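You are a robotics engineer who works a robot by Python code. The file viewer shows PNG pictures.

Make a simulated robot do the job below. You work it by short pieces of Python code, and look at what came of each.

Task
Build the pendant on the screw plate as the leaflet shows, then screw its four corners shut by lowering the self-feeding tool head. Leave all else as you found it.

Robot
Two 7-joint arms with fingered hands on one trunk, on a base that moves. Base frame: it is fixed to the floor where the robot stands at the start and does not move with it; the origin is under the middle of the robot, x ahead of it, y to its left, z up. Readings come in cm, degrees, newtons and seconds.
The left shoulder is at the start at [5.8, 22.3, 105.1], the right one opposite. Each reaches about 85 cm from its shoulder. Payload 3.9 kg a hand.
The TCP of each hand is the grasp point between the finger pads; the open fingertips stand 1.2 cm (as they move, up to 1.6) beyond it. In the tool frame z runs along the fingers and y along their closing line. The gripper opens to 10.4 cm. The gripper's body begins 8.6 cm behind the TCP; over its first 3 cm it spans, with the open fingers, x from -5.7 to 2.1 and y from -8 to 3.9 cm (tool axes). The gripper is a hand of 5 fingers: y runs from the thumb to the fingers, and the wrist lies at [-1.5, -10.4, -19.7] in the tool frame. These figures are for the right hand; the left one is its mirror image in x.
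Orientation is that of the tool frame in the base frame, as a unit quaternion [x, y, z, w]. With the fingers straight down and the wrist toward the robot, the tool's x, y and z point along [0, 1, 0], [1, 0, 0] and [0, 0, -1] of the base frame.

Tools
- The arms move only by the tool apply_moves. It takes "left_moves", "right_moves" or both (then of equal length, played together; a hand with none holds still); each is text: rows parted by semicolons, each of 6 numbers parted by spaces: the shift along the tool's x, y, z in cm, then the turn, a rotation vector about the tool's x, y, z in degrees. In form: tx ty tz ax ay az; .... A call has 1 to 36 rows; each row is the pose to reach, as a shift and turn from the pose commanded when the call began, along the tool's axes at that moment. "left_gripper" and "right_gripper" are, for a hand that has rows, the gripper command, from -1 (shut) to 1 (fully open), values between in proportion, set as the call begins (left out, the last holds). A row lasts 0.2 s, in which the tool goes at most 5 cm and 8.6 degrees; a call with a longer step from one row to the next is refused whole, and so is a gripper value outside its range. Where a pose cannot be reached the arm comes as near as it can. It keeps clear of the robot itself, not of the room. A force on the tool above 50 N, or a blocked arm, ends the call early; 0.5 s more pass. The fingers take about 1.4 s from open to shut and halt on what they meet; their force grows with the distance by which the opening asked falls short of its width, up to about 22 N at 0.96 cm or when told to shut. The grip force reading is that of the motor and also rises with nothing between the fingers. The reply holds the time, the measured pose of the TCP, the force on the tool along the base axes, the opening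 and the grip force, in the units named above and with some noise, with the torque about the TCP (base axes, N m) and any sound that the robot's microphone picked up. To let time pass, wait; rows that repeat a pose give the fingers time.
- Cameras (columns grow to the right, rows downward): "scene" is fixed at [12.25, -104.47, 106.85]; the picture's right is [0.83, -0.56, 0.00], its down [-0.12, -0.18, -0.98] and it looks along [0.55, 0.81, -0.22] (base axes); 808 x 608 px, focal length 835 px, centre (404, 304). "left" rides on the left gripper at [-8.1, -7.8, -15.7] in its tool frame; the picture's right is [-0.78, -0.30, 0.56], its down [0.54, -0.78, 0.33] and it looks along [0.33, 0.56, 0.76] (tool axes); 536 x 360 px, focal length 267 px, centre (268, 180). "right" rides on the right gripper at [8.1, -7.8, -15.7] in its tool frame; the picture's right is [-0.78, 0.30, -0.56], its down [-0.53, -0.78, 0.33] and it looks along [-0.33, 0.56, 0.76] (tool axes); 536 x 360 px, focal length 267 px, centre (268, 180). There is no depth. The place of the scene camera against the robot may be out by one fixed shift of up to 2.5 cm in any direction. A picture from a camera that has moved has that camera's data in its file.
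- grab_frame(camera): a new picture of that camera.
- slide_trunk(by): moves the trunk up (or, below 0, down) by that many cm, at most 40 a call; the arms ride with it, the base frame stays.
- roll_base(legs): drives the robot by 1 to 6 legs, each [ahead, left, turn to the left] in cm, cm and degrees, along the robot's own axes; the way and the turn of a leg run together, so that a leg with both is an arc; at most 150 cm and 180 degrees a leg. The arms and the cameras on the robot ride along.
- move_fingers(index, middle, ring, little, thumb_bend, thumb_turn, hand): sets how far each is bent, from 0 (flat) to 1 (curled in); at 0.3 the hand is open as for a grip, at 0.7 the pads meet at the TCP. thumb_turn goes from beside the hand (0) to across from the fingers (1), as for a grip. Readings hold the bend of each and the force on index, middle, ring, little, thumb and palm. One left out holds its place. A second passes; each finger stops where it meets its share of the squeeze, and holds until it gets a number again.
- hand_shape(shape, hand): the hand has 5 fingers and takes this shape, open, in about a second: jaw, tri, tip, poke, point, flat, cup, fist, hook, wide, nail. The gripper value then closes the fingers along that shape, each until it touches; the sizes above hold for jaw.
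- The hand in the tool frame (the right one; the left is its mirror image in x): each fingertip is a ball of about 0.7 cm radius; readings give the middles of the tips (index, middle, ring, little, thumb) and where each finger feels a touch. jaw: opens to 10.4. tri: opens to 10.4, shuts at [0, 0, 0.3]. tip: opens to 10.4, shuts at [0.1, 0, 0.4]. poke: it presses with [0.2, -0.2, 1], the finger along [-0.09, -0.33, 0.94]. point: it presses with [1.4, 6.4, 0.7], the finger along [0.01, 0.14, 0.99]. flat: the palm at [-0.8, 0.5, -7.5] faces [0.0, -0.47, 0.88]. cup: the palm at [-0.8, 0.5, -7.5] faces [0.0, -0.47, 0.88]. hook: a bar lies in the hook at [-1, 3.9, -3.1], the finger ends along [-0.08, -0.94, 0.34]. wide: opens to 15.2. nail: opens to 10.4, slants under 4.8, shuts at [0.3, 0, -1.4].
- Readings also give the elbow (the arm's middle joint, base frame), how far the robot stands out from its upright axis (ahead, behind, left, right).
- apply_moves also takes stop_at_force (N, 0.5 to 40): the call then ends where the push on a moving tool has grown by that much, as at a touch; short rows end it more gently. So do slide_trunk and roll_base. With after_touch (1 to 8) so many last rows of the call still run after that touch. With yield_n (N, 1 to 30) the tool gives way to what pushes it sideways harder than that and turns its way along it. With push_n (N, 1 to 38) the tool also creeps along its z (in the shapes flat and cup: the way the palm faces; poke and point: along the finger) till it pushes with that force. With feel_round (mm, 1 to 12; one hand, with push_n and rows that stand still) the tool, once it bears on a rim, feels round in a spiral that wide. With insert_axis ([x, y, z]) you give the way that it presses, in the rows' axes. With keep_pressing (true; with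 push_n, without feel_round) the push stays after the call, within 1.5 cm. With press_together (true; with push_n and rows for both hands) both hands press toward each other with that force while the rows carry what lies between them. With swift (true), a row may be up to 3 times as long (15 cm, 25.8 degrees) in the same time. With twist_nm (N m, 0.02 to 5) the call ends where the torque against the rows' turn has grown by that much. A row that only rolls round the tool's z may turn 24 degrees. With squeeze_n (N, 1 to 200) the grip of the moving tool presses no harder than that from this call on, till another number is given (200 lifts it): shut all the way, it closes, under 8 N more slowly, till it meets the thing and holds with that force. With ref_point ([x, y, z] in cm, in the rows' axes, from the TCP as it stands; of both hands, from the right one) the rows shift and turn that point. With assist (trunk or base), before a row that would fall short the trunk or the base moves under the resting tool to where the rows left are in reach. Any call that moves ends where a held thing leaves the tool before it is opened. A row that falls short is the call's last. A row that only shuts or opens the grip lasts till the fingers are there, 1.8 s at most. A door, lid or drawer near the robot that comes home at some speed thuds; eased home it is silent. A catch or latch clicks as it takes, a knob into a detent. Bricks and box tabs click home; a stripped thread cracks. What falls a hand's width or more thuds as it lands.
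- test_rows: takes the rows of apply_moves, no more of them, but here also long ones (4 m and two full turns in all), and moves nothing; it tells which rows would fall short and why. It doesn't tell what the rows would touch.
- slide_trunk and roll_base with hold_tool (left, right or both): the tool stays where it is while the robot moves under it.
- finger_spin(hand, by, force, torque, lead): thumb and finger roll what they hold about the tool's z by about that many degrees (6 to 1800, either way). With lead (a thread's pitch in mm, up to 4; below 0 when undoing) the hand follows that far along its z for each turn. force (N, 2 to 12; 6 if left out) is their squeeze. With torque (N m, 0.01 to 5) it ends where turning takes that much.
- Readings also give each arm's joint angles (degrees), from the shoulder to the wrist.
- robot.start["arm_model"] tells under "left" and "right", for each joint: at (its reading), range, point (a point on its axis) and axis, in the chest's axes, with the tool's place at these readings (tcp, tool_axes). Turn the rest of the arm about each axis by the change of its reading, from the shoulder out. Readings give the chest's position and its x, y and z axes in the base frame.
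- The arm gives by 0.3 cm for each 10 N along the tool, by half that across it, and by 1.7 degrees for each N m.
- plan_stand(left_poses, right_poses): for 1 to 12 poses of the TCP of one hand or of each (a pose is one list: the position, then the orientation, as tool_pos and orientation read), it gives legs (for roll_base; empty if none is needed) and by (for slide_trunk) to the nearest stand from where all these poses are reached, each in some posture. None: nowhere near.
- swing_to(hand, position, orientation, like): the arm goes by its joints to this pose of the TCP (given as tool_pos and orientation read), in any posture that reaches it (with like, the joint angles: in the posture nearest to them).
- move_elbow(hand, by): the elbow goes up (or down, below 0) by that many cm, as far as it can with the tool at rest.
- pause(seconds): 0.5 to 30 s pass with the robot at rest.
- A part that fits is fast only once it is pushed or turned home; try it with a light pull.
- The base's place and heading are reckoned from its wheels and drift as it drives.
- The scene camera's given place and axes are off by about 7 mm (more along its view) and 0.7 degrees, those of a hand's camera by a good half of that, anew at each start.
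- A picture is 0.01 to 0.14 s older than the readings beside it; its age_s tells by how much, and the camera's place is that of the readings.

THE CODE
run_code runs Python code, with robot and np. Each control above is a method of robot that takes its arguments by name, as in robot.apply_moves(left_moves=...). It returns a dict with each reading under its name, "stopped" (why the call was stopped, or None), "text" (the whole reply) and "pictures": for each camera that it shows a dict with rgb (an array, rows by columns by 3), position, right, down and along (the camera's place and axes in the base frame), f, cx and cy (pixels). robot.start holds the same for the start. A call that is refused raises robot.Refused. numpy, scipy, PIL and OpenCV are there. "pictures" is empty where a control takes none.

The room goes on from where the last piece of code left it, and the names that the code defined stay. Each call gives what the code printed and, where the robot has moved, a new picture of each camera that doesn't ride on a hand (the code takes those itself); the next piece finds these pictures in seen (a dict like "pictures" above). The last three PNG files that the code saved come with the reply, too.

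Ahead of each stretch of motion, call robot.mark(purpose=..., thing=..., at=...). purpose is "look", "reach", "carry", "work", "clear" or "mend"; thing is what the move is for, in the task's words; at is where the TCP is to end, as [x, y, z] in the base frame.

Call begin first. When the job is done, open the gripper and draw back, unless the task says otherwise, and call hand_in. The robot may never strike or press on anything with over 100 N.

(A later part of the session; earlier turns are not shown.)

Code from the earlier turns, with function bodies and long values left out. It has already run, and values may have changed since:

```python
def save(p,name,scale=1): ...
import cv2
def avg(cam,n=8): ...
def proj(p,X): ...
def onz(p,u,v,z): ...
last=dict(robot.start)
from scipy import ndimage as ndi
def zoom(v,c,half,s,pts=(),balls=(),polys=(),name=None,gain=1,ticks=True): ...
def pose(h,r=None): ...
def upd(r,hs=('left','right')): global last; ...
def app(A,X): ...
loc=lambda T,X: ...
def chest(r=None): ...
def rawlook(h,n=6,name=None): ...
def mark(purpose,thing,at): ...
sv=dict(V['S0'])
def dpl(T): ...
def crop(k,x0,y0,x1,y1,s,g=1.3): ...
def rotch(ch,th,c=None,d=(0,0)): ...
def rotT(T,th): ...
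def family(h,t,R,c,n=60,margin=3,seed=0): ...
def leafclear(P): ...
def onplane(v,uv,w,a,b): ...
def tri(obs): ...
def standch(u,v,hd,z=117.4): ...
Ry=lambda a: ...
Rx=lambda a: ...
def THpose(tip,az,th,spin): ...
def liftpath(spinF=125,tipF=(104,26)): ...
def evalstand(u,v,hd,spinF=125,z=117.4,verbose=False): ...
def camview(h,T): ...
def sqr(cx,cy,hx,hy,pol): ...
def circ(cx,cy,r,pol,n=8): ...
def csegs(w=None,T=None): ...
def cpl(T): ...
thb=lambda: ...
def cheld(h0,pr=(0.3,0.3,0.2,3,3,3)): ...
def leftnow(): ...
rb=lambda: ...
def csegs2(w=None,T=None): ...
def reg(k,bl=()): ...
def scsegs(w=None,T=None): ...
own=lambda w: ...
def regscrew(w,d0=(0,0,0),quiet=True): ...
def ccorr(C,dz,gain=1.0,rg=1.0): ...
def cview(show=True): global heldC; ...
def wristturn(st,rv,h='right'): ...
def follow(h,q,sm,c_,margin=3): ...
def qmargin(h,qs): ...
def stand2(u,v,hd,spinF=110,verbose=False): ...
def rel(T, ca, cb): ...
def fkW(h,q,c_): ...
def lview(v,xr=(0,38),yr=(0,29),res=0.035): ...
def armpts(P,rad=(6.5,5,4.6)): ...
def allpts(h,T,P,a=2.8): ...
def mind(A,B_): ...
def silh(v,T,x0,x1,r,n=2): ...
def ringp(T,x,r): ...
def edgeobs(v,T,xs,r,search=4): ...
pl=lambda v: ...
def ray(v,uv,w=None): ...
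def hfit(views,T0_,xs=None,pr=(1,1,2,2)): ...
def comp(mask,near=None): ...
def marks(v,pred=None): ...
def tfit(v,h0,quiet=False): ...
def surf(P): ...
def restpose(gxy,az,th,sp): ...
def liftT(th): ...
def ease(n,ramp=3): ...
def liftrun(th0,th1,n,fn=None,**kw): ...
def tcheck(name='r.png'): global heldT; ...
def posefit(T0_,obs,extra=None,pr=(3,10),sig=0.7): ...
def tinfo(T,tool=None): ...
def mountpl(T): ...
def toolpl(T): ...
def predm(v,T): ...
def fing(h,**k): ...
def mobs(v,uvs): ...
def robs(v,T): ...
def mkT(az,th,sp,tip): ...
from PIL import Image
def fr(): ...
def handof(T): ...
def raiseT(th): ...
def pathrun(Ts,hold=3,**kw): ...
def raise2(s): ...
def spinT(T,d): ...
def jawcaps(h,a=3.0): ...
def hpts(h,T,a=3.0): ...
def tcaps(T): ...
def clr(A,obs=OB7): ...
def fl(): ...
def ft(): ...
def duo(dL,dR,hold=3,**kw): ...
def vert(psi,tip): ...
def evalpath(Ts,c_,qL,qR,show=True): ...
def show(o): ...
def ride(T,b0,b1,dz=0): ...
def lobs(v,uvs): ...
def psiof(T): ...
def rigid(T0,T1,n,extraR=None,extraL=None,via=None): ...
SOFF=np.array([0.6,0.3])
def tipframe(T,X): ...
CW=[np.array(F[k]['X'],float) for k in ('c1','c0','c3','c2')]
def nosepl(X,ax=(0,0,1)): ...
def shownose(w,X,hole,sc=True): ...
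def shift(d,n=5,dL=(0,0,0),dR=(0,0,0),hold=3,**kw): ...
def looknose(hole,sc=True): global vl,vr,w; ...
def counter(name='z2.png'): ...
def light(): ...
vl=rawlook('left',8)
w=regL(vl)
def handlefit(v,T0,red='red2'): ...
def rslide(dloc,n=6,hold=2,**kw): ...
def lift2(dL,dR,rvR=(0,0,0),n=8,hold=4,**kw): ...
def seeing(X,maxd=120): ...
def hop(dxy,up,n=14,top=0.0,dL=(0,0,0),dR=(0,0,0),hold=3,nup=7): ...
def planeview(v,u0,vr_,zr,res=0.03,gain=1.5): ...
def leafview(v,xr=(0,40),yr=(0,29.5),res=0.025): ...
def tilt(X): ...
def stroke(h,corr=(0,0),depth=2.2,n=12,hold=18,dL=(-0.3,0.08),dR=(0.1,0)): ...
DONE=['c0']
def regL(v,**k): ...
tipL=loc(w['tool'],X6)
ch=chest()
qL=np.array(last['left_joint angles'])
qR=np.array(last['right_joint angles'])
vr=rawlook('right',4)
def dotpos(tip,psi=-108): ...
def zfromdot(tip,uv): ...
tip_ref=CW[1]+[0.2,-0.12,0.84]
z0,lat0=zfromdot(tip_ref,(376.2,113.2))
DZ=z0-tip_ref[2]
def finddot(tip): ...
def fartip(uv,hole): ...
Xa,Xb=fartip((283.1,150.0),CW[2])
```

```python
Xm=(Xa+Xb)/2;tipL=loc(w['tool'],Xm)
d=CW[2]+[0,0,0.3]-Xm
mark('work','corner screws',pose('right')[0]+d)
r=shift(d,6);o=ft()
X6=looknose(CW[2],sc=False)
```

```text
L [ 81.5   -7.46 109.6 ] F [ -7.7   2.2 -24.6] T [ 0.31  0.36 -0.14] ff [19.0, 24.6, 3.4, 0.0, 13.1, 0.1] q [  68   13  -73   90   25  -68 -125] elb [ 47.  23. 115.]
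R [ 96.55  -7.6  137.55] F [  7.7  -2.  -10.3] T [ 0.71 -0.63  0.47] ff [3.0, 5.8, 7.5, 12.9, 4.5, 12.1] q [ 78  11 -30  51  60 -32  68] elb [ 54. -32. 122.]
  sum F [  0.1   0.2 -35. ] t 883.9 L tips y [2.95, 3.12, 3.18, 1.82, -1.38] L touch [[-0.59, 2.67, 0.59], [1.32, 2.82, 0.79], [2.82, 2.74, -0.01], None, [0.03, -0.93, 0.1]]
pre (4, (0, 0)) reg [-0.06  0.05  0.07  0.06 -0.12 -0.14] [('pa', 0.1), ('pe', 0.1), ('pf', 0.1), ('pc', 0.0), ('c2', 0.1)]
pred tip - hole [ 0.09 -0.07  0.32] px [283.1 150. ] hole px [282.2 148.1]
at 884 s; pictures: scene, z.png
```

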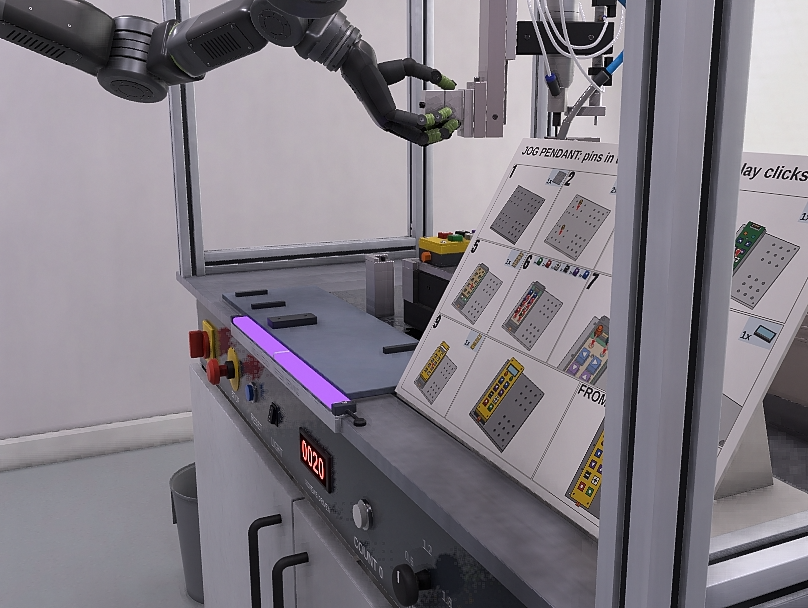

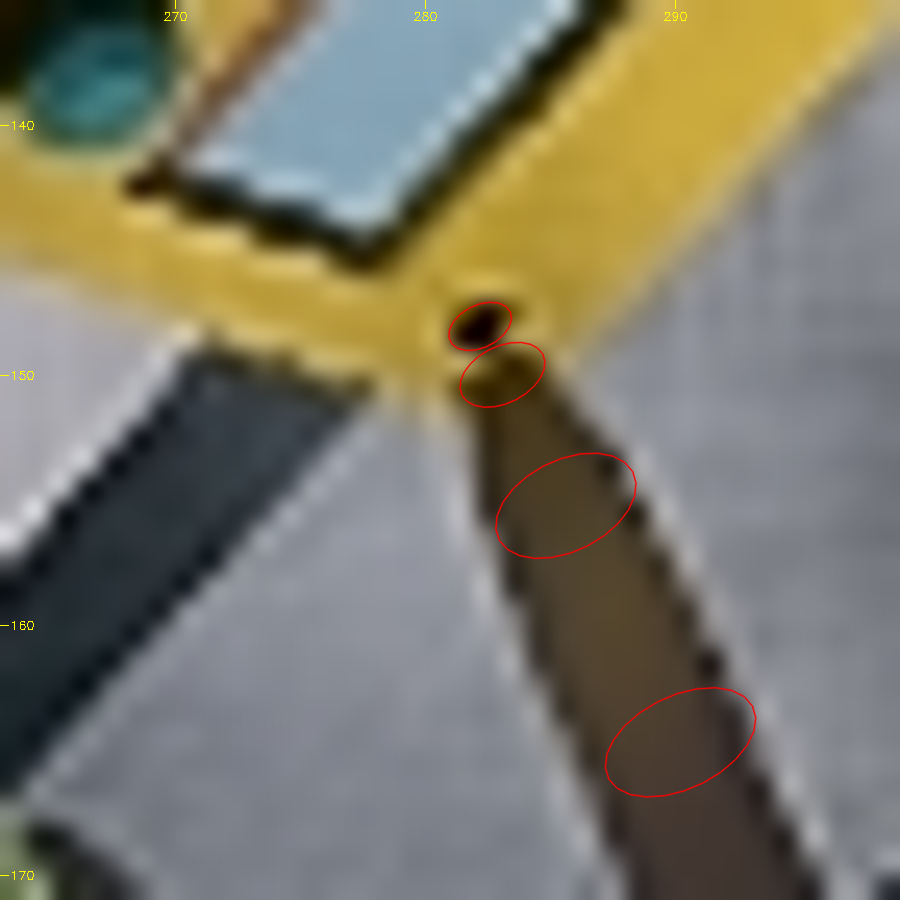

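```python
Xa,Xb=fartip((283.1,150.2),CW[2])
```

```text
dot [495.2 117. ] lat 0.19 by dot [ 0.17 -0.13  0.28] by range [ 0.1  -0.08  0.34]
at 884 s; pictures: none, as the robot has not moved
```

```python
Xm=(Xa+Xb)/2;tipL=loc(w['tool'],Xm)
d=CW[2]+[0,0,0.18]-Xm;print(d)
r=shift(d,3);o=ft()
X6=looknose(CW[2],sc=False);Xa,Xb=fartip(proj(w,X6),CW[2])
```

```text
[-0.13  0.11 -0.13]
L [ 81.38  -7.29 109.44] F [ -6.8   2.5 -24. ] T [ 0.31  0.39 -0.14] ff [19.0, 24.4, 3.3, 0.0, 13.2, 0.0] q [  67   13  -73   90   25  -68 -125] elb [ 47.  23. 115.]
R [ 96.4   -7.63 137.43] F [  7.5  -1.8 -10.9] T [ 0.75 -0.64  0.41] ff [2.9, 5.9, 7.6, 12.6, 4.5, 12.3] q [ 78  11 -30  52  59 -32  68] elb [ 53. -32. 122.]
  sum F [  0.6   0.7 -35. ] t 885.2 L tips y [2.95, 3.12, 3.18, 1.82, -1.38] L touch [[-0.58, 2.62, 0.46], [1.25, 2.77, 0.78], [2.79, 2.71, 0.02], None, [0.08, -0.92, 0.15]]
pre (4, (0, 0)) reg [-0.02  0.    0.12  0.07 -0.16 -0.14] [('pa', 0.1), ('pe', 0.1), ('pf', 0.0), ('pc', 0.0), ('c2', 0.1)]
pred tip - hole [-0.01 -0.04  0.18] px [283.1 150.2] hole px [282.9 149.2]
dot [493.6 118.1] lat 0.09 by dot [ 0.02 -0.06  0.15] by range [-0.01 -0.04  0.18]
at 885 s; pictures: scene, z.png
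```

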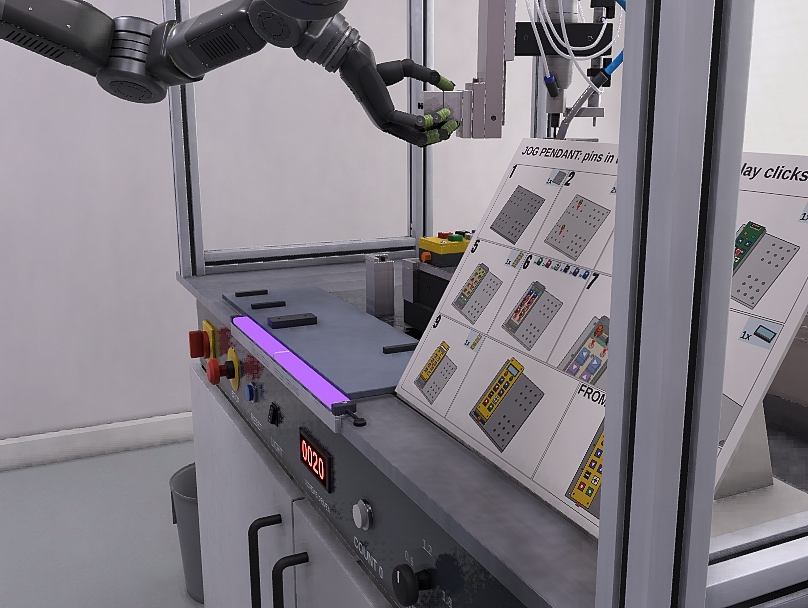

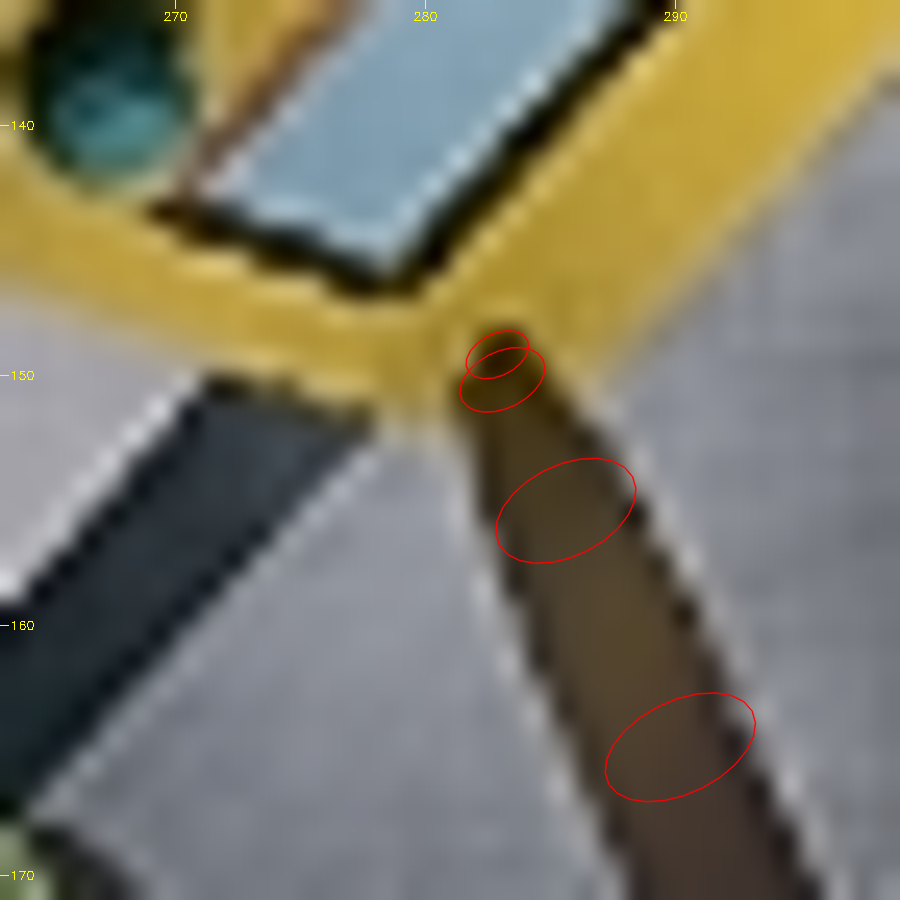

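```python
r=stroke(0.17,corr=(-0.03,0.03),hold=12);o=ft();print(light())
X7=looknose(CW[2],sc=False);sv['rgb']=avg('scene',4)['rgb']
Image.fromarray(crop(sv,290,410,345,500,6,g=1)).save('z2.png')
```

```text
L [ 81.19  -7.23 107.62] F [ -4.7   1.5 -15.6] T [ 0.25  0.26 -0.15] ff [15.9, 20.0, 2.5, 0.1, 15.9, 0.0] q [  65   13  -74   89   22  -65 -124] elb [ 46.  23. 114.]
R [ 96.01  -7.34 135.76] F [ 4.1 -0.6 -2.9] T [ 0.36 -0.49  0.25] ff [2.9, 6.0, 8.1, 12.7, 5.9, 11.6] q [ 76  12 -32  53  59 -30  69] elb [ 53. -33. 121.]
  sum F [ -0.6   0.9 -18.5] t 890.1 L tips y [2.95, 3.04, 3.18, 1.82, -1.46] L touch [[-0.57, 2.69, 0.53], [1.29, 2.65, 0.81], [2.83, 2.58, -0.03], None, [0.13, -0.9, 0.1]]
[163. 240. 231.]
pre (4, (0.3, 0)) reg [-0.21  0.07  0.14  0.03 -0.26 -0.03] [('pa', 0.1), ('pe', 0.0), ('pf', 0.2), ('pc', 0.1), ('c2', 0.0)]
pred tip - hole [ 0.08 -0.02 -1.4 ] px [283.1 150.2] hole px [286.1 156.8]
at 890 s; pictures: scene, z.png, z2.png
```

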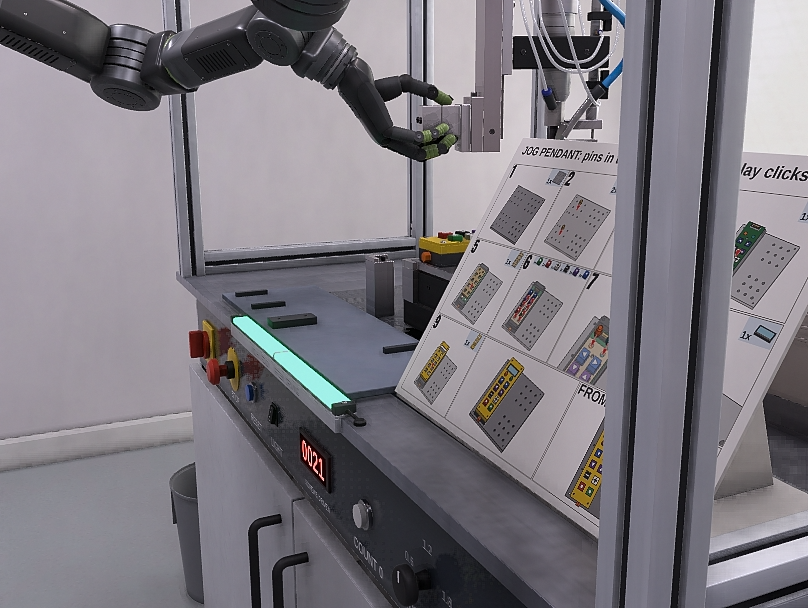

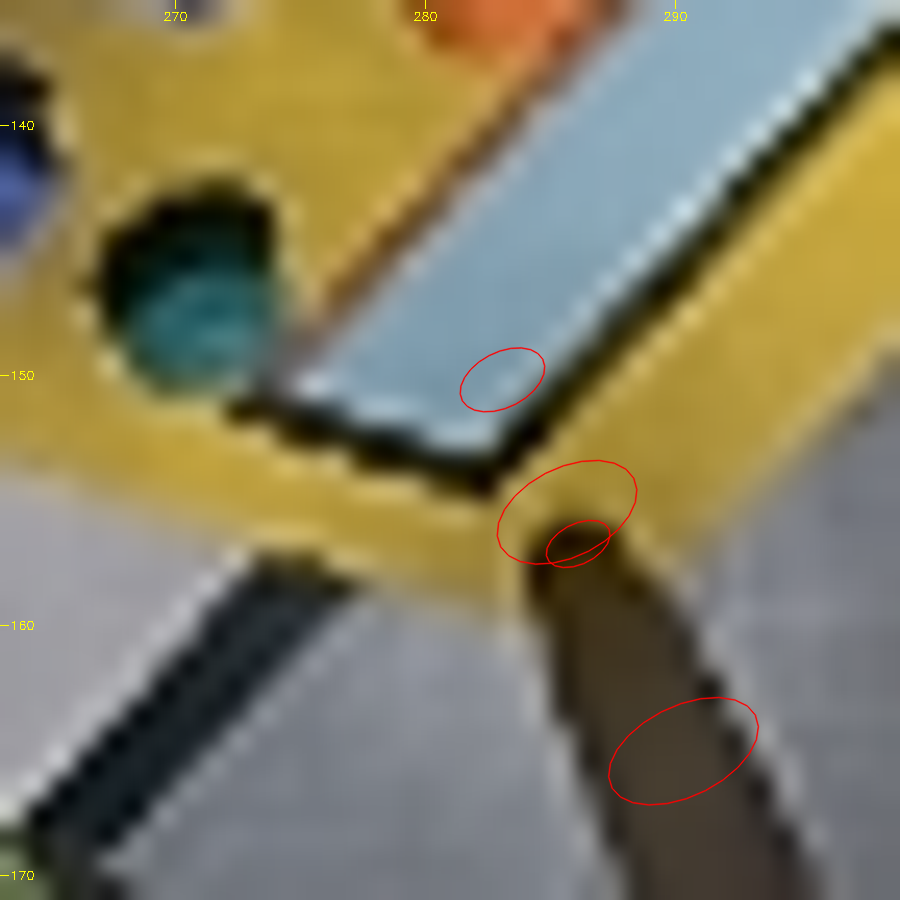

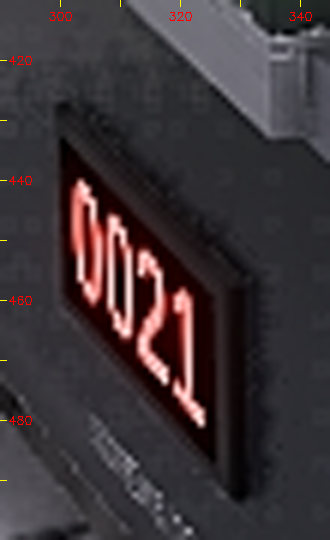

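```python
DONE.append('c3')
mark('carry','tool head',pose('right')[0]+[0,4.6,2.7])
r=hop((0.08,4.66),2.7,n=9,dL=[0.3,-0.08,0],dR=[-0.1,0,0],nup=9,top=0.3);o=ft();print(light())
X6=looknose(CW[3],sc=False);Xa,Xb=fartip(proj(w,X6),CW[3])
```

```text
L [ 81.29  -2.53 109.74] F [ -6.9   2.2 -23.1] T [ 0.29  0.37 -0.15] ff [18.4, 23.2, 3.3, 0.0, 13.5, 0.0] q [  66   20  -71   95   27  -66 -128] elb [ 45.  27. 115.]
R [ 96.45  -2.74 137.55] F [  7.2  -1.8 -11.9] T [ 0.79 -0.72  0.37] ff [2.9, 5.8, 7.4, 12.7, 4.8, 12.0] q [ 80   6 -32  48  54 -29  73] elb [ 53. -30. 123.]
  sum F [  0.3   0.4 -35. ] t 894.0 L tips y [2.95, 3.16, 3.18, 1.82, -1.42] L touch [[-0.56, 2.64, 0.5], [1.3, 2.72, 0.88], [2.87, 2.65, 0.05], None, [0.16, -0.9, 0.12]]
[186. 112. 249.]
pre (4, (0, 0)) reg [-0.19  0.04  0.04 -0.12 -0.22 -0.1 ] [('pa', 0.2), ('pe', 0.1), ('pf', 0.0), ('pc', 0.1), ('w1', 0.3)]
pred tip - hole [0.06 0.25 0.43] px [283.1 150.2] hole px [280.8 149.2]
dot [474.5 116.3] lat 0.11 by dot [0.12 0.21 0.37] by range [0.06 0.25 0.43]
at 895 s; pictures: scene, z.png
```

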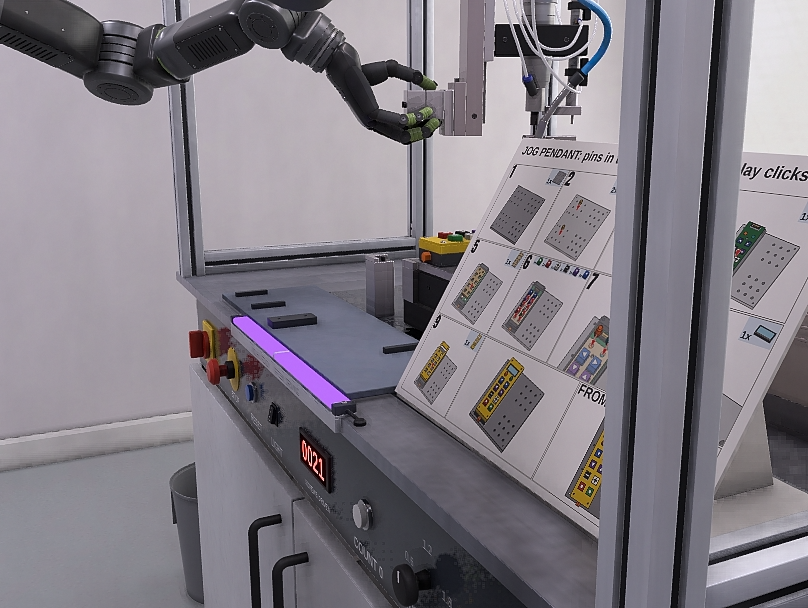

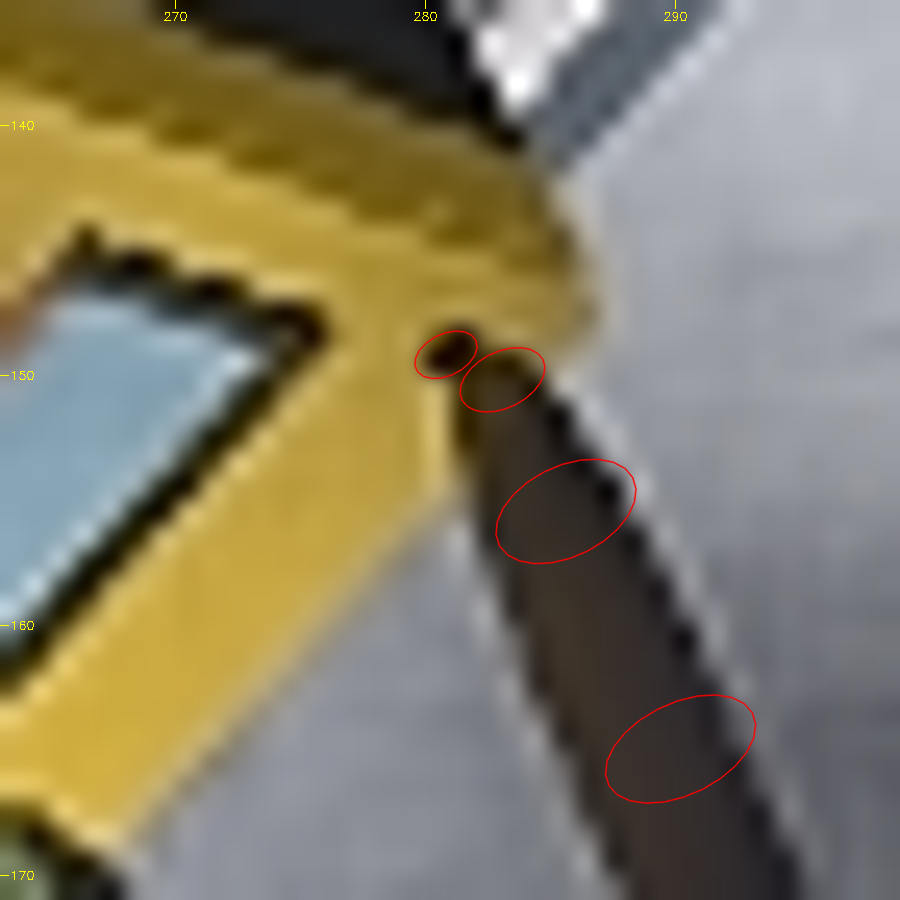

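```python
Xa,Xb=fartip((282.9,150.4),CW[3])
Xm=(Xa+Xb)/2;tipL=loc(w['tool'],Xm)
d=CW[3]+[0,0,0.18]-Xm;print(d)
mark('work','corner screws',pose('right')[0]+d)
r=shift(d,3);o=ft()
X6=looknose(CW[3],sc=False);Xa,Xb=fartip(proj(w,X6),CW[3])
```

```text
dot [474.5 116.3] lat 0.11 by dot [0.12 0.16 0.37] by range [0.05 0.21 0.44]
[-0.08 -0.19 -0.23]
L [ 81.31  -2.79 109.45] F [ -7.2   2.3 -23.2] T [ 0.3   0.35 -0.12] ff [18.5, 23.2, 3.1, 0.1, 13.6, 0.1] q [  66   20  -71   94   27  -66 -128] elb [ 45.  27. 115.]
R [ 96.47  -2.82 137.56] F [  7.   -1.8 -11.7] T [ 0.76 -0.66  0.42] ff [3.0, 5.8, 7.2, 12.3, 4.8, 12.0] q [ 79   6 -32  48  54 -29  73] elb [ 53. -29. 123.]
  sum F [ -0.2   0.4 -34.9] t 895.8 L tips y [2.95, 3.16, 3.18, 1.82, -1.42] L touch [[-0.56, 2.75, 0.49], [1.39, 2.74, 0.84], [2.78, 2.75, -0.02], None, [0.09, -0.91, 0.15]]
pre (3, (0, 0)) reg [-0.09 -0.02  0.18  0.02 -0.2  -0.19] [('pa', 0.1), ('pe', 0.1), ('pf', 0.0), ('pc', 0.1), ('w1', 0.2)]
pred tip - hole [ 0.04 -0.03  0.22] px [282.9 150.4] hole px [282.3 149.2]
dot [474.6 117.5] lat 0.01 by dot [ 0.03 -0.03  0.22] by range [ 0.04 -0.03  0.22]
at 896 s; pictures: scene, z.png
```

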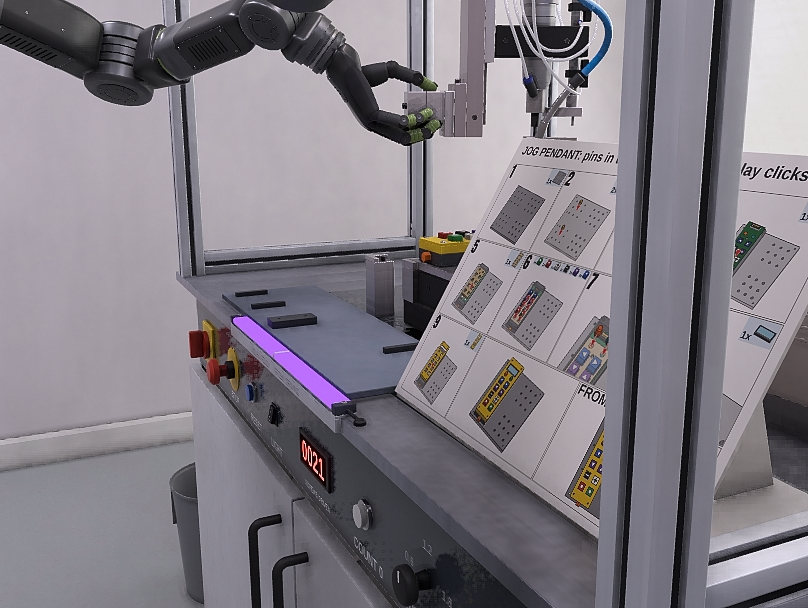

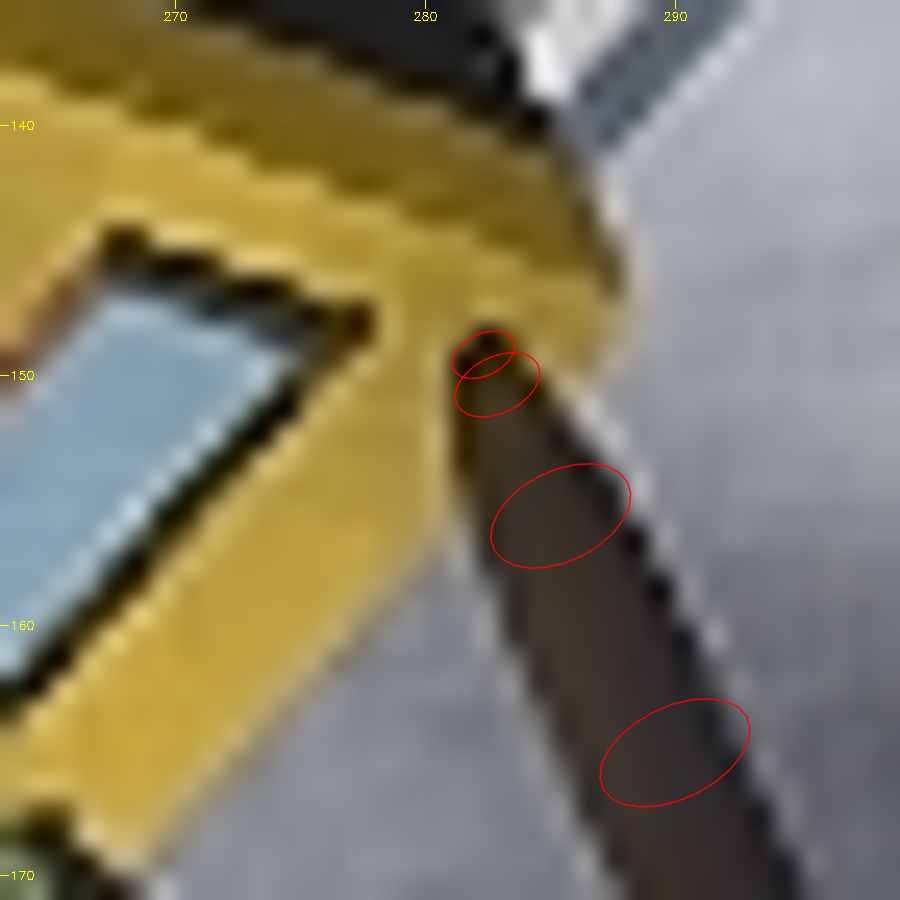

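```python
mark('work','tool head: fourth corner screw',(81.3,-2.8,107.3))
r=stroke(0.21,corr=(-0.06,0.03),hold=12);ft();looknose(CW[3],sc=False)
sv['rgb']=avg('scene',4)['rgb']; crop(sv,290,410,345,500,6,g=1)
import inspect
```

```text
L [ 81.13  -2.68 107.6 ] F [ -4.    1.  -15.3] T [ 0.2   0.27 -0.1 ] ff [15.8, 19.8, 2.4, 0.0, 16.0, 0.1] q [  64   20  -72   94   24  -64 -127] elb [ 45.  27. 114.]
R [ 96.18  -2.76 135.81] F [ 3.5 -0.7 -1.6] T [ 0.32 -0.41  0.22] ff [2.7, 6.1, 8.1, 11.6, 5.8, 12.0] q [ 77   6 -32  49  53 -28  73] elb [ 54. -29. 122.]
  sum F [ -0.5   0.3 -16.9] t 900.7 L tips y [2.95, 2.95, 3.18, 1.82, -1.54] L touch [[-0.54, 2.59, 0.41], [1.27, 2.68, 0.75], [2.84, 2.61, -0.06], None, [0.17, -0.98, 0.09]]
pre (4, (0, 0)) reg [-0.04  0.01  0.02 -0.08 -0.16 -0.16] [('pa', 0.1), ('pe', 0.2), ('pf', 0.1), ('pc', 0.1), ('w1', 0.2)]
pred tip - hole [ 0.    0.03 -1.34] px [282.9 150.4] hole px [285.9 157. ]
at 901 s; pictures: scene, z.png
```

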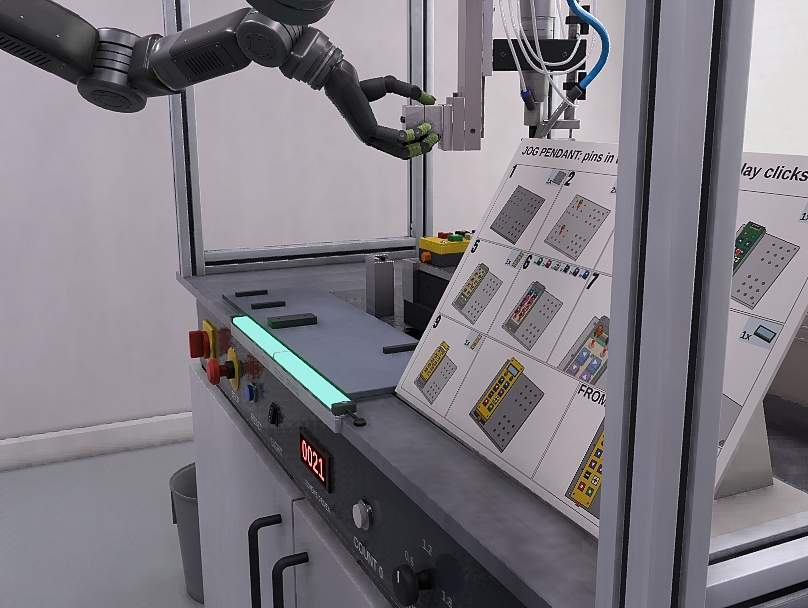

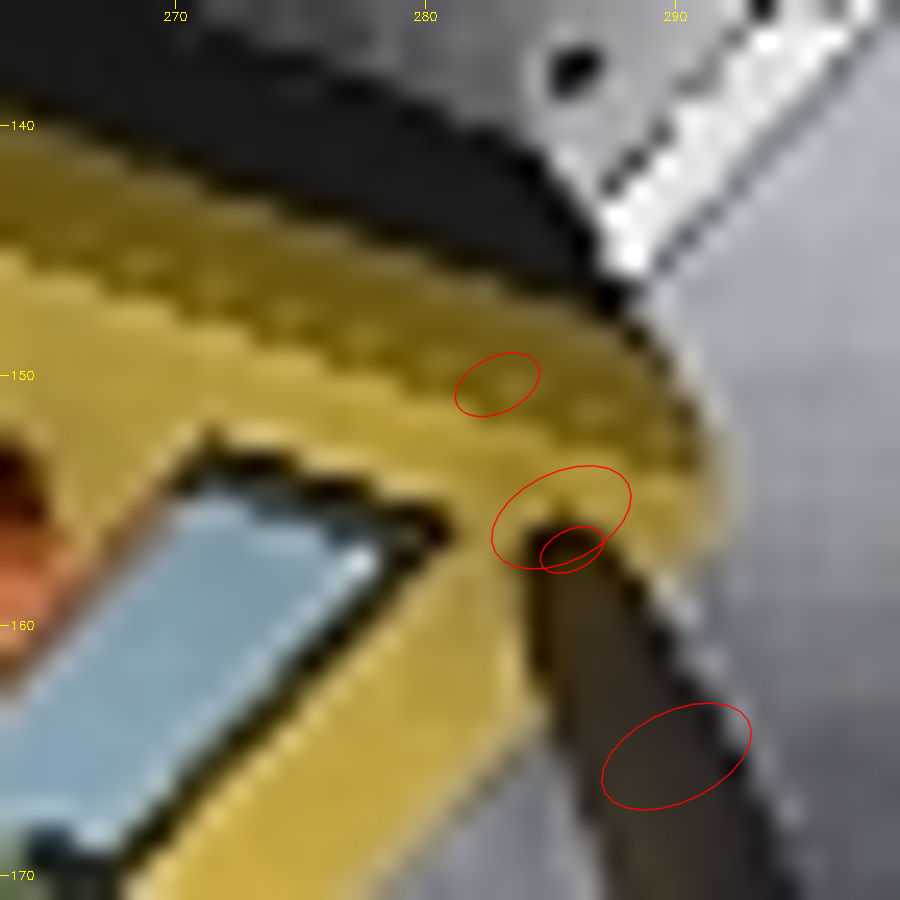

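```python
print(r['text'] if isinstance(r,dict) else r)
sv['rgb']=avg('scene',4)['rgb']; save(crop(sv,290,410,345,500,6,g=1),'z.png') if False else None
from PIL import Image
Image.fromarray(crop(sv,290,410,345,500,6,g=1)).save('z.png')
vr=rawlook('right',4);Image.fromarray(cv2.resize(vr['rgb'].astype(np.uint8),None,fx=2,fy=2)).save('r.png')
Image.fromarray(cv2.resize(vl['rgb'].astype(np.uint8),None,fx=2,fy=2)).save('l.png')
```

```text
time: 900.7
left_tool_pos: [79.01, -15.53, 107.6]
left_orientation: [0.374, -0.594, 0.598, -0.387]
left_contact_force: [-2.6, 1.6, -14.7]
left_mean force: [-3.79, 1.65, -15.26]
left_ft_torque: [0.24, 0.23, -0.1]
left_grip_width: 3.24
left_grasp_force: 21.7
left_shape: jaw
left_bend: [0.52, 0.52, 0.52, 0.64, 0.6, 1.0]
left_finger forces: [15.8, 19.8, 2.4, 0.0, 16.0, 0.1]
left_fingertips: [[-0.65, 2.95, 0.48], [1.13, 2.95, 0.5], [2.82, 3.18, 0.05], [4.32, 1.82, -1.17], [0.17, -1.54, 0.06]]
left_touch: [[-0.54, 2.59, 0.41], [1.27, 2.68, 0.75], [2.84, 2.61, -0.06], -, [0.17, -0.98, 0.09]]
left_joint angles: [63.9, 20.2, -71.7, 93.6, 24.1, -63.6, -126.9]
left_elbow: [48.57, 19.13, 114.16]
right_tool_pos: [93.84, -18.08, 135.81]
right_orientation: [0.604, 0.384, 0.61, -0.34]
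right_contact_force: [4.1, -1.4, -0.7]
right_mean force: [3.36, -1.25, -1.63]
right_ft_torque: [0.25, -0.46, 0.22]
right_grip_width: 1.92
right_grasp_force: 23.2
right_shape: fingers
right_bend: [0.91, 0.91, 0.91, 0.79, 0.5, 1.0]
right_finger forces: [2.7, 6.1, 8.1, 11.6, 5.8, 12.0]
right_fingertips: [[0.49, -1.73, -4.11], [-0.85, -1.65, -4.1], [-2.31, -2.25, -4.63], [-3.36, -0.94, -2.45], [-1.67, -1.05, -1.55]]
right_touch: [[0.44, -1.39, -4.59], [-0.94, -1.56, -4.63], [-2.3, -2.06, -4.64], [-4.64, 1.23, -5.88], [0.36, -2.23, -7.02]]
right_joint angles: [77.1, 6.5, -32.2, 49.4, 53.2, -27.8, 72.8]
right_elbow: [48.24, -37.52, 121.73]
left joints allow a turn about the tool's z of: [140.0, -160.0]
right joints allow a turn about the tool's z of: [50.0, -10.0]
trunk travel left (down, up): [-38.6, 0.6]
robot x, y, heading: [17.18, -10.05, -4.0]
stands out: [79.4, 30.2, 38.8, 32.4]
chest position: [14.44, -10.08, 127.32]
chest axes: [[0.9973, -0.0732, -0.0054], [0.0732, 0.9973, 0.0001], [0.0054, -0.0005, 1.0]]
at 901 s; pictures: z.png, r.png, l.png
```

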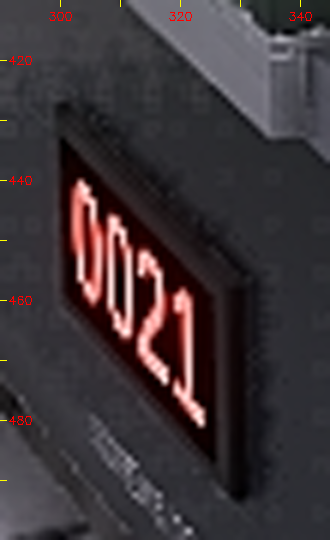

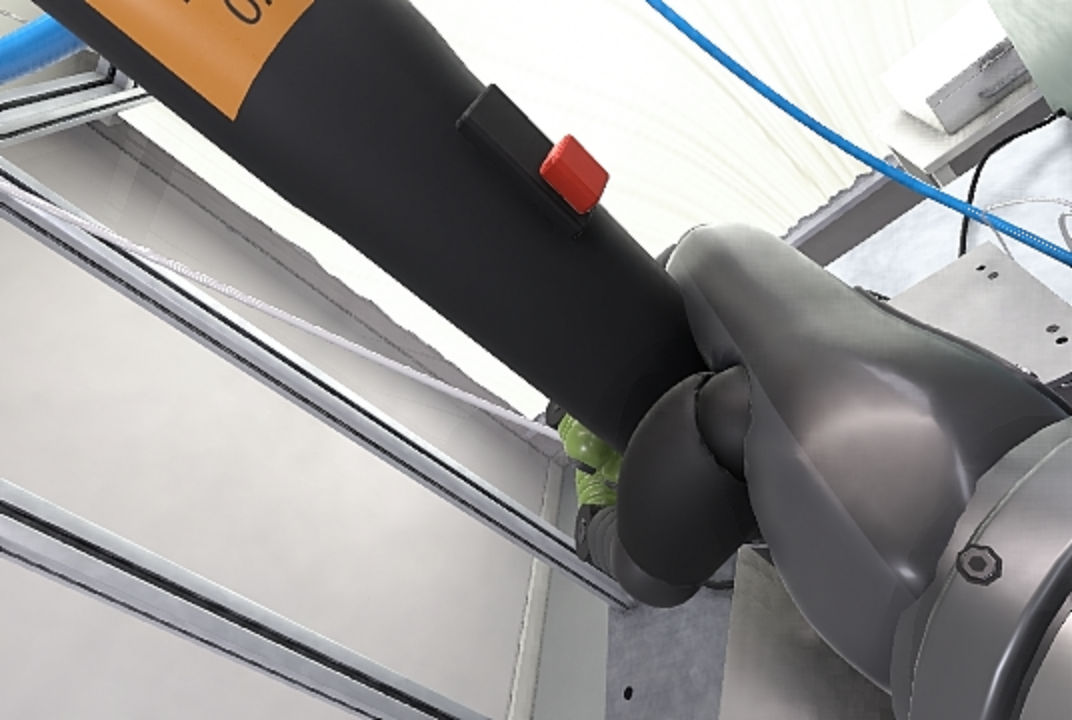

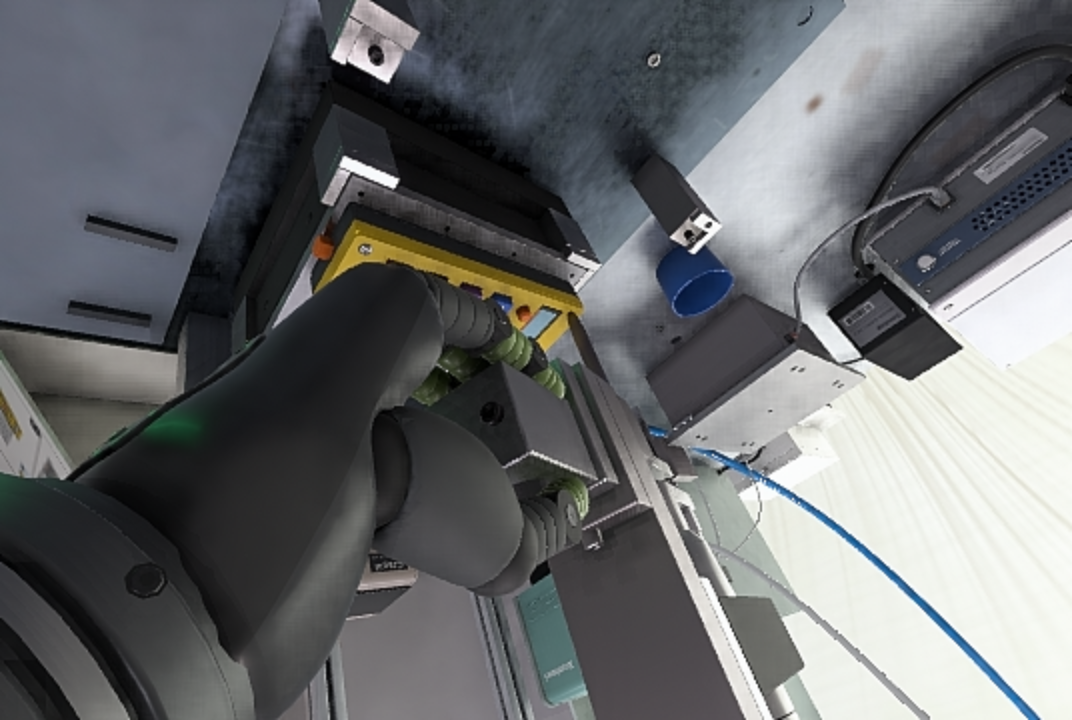

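```python
r=upd(robot.pause(seconds=2.5));print({k:r[k] for k in r if k in('heard','stopped')});ft()
sv['rgb']=avg('scene',4)['rgb']
a=crop(sv,290,410,345,500,6,g=1)
vl=rawlook('left',16);w=regL(vl)
b=zoom(w,(285,156),12,22,polys=[])
print(a.shape,b.shape)
h=max(a.shape[0],b.shape[0]);pad=lambda x:np.pad(x,((0,h-x.shape[0]),(0,0),(0,0)))
Image.fromarray(np.hstack([pad(a),pad(b)])).save('z.png')
print(np.round(CW,2),DONE)
```

```text
{'stopped': None}
L [ 81.14  -2.68 107.6 ] F [ -4.    1.  -15.2] T [ 0.21  0.3  -0.11] ff [15.8, 19.7, 2.5, 0.1, 15.9, 0.1] q [  64   20  -72   94   24  -64 -127] elb [ 45.  27. 114.]
R [ 96.18  -2.76 135.81] F [ 3.6 -0.7 -1.6] T [ 0.32 -0.43  0.23] ff [2.7, 6.0, 8.1, 11.7, 5.8, 12.0] q [ 77   6 -32  49  53 -28  73] elb [ 54. -29. 122.]
  sum F [ -0.4   0.3 -16.7] t 903.2 L tips y [2.95, 2.95, 3.18, 1.82, -1.54] L touch [[-0.61, 2.64, 0.56], [1.3, 2.68, 0.78], [2.78, 2.64, 0.01], None, [0.11, -1.06, 0.04]]
pre (4, (0, 0)) reg [-0.04  0.01  0.02 -0.05 -0.2  -0.15] [('pa', 0.1), ('pe', 0.2), ('pf', 0.1), ('pc', 0.1), ('w1', 0.3)]
(540, 330, 3) (528, 528, 3)
[[ 78.32  -7.41  92.06]
 [ 78.31 -12.01  92.06]
 [ 94.31 -12.04  92.07]
 [ 94.32  -7.44  92.07]] ['c0', 'c1', 'c3']
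at 903 s; pictures: scene, z.png
```

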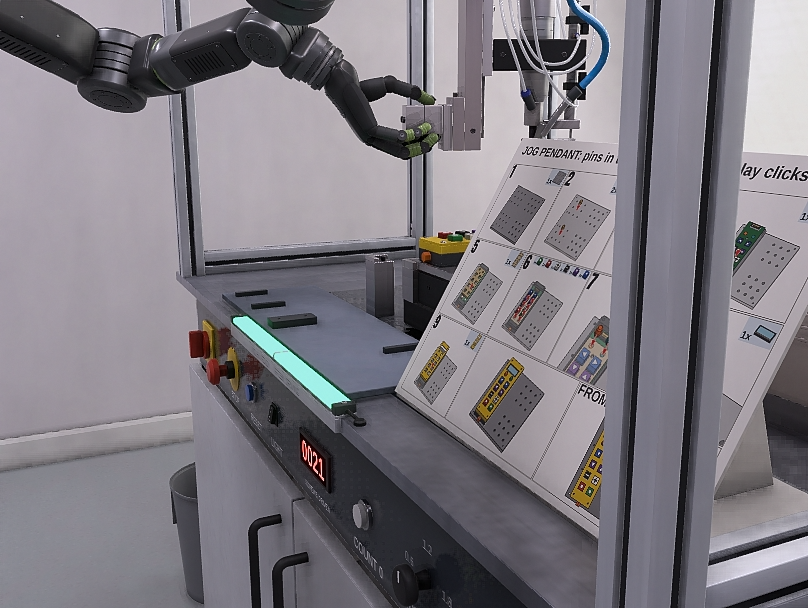

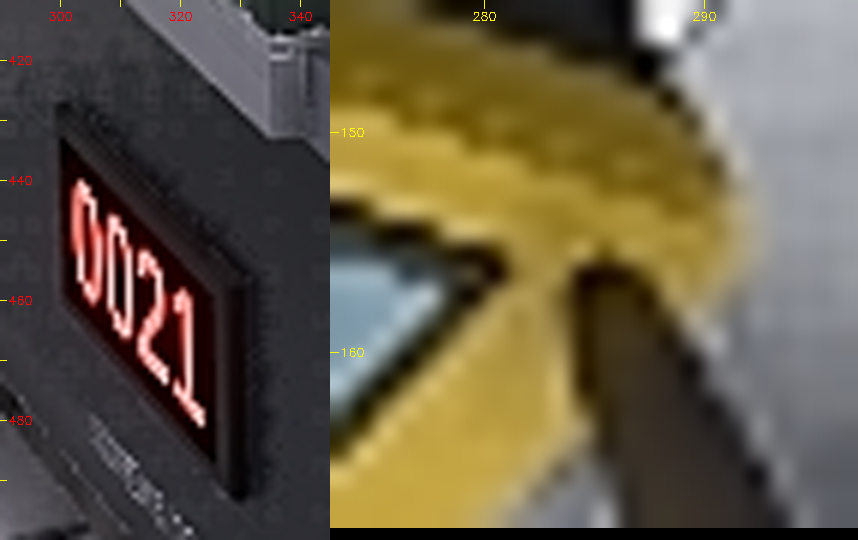

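```python
vP=rawlook('left',40);wP=regL(vP)
print(np.round(wP['position'],2), 'dist',np.linalg.norm(wP['position']-CW[3]))
d=CW[3]-wP['position'];print('az',np.degrees(np.arctan2(d[1],d[0])),'el',np.degrees(np.arctan2(-d[2],np.hypot(*d[:2]))))
for dd in ([.1,0,0],[0,.1,0],[0,0,.1]): print(dd,np.round(proj(wP,CW[3]+dd)-proj(wP,CW[3]),2))
a=zoom(wP,(287,160),10,40,polys=nosepl(CW[3]),gain=1.3);b=zoom(wP,(287,160),10,40,gain=1.3)
Image.fromarray(np.hstack([a,b])).save('z.png')
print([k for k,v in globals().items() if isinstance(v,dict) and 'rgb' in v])
np.set_printoptions(linewidth=200)
print(vP['rgb'][151:166,280:293,0])
```

```text
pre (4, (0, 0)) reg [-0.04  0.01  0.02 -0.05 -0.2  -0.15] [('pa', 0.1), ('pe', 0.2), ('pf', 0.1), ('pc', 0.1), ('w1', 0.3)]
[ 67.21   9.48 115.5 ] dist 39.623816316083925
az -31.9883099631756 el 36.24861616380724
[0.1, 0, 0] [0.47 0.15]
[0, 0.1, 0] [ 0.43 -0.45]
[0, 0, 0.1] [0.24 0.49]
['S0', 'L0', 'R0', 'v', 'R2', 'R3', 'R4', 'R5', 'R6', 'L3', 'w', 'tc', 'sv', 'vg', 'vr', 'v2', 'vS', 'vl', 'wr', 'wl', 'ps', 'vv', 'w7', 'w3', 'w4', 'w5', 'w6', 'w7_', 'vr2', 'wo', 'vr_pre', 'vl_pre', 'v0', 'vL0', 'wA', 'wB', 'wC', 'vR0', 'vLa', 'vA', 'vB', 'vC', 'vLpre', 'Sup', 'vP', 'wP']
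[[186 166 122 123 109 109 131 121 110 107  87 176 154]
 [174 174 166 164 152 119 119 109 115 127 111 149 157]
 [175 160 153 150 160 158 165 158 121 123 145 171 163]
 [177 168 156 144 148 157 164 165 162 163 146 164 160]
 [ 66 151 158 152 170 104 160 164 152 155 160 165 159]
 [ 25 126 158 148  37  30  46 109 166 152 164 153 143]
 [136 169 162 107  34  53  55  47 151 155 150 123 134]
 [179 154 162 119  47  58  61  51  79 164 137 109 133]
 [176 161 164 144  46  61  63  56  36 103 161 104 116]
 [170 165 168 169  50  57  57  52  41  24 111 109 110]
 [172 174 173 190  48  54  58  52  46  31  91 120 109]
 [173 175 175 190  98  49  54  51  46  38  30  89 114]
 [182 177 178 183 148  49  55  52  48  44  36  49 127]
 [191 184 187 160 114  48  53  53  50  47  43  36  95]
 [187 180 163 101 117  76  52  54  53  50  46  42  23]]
at 903 s; pictures: z.png
```

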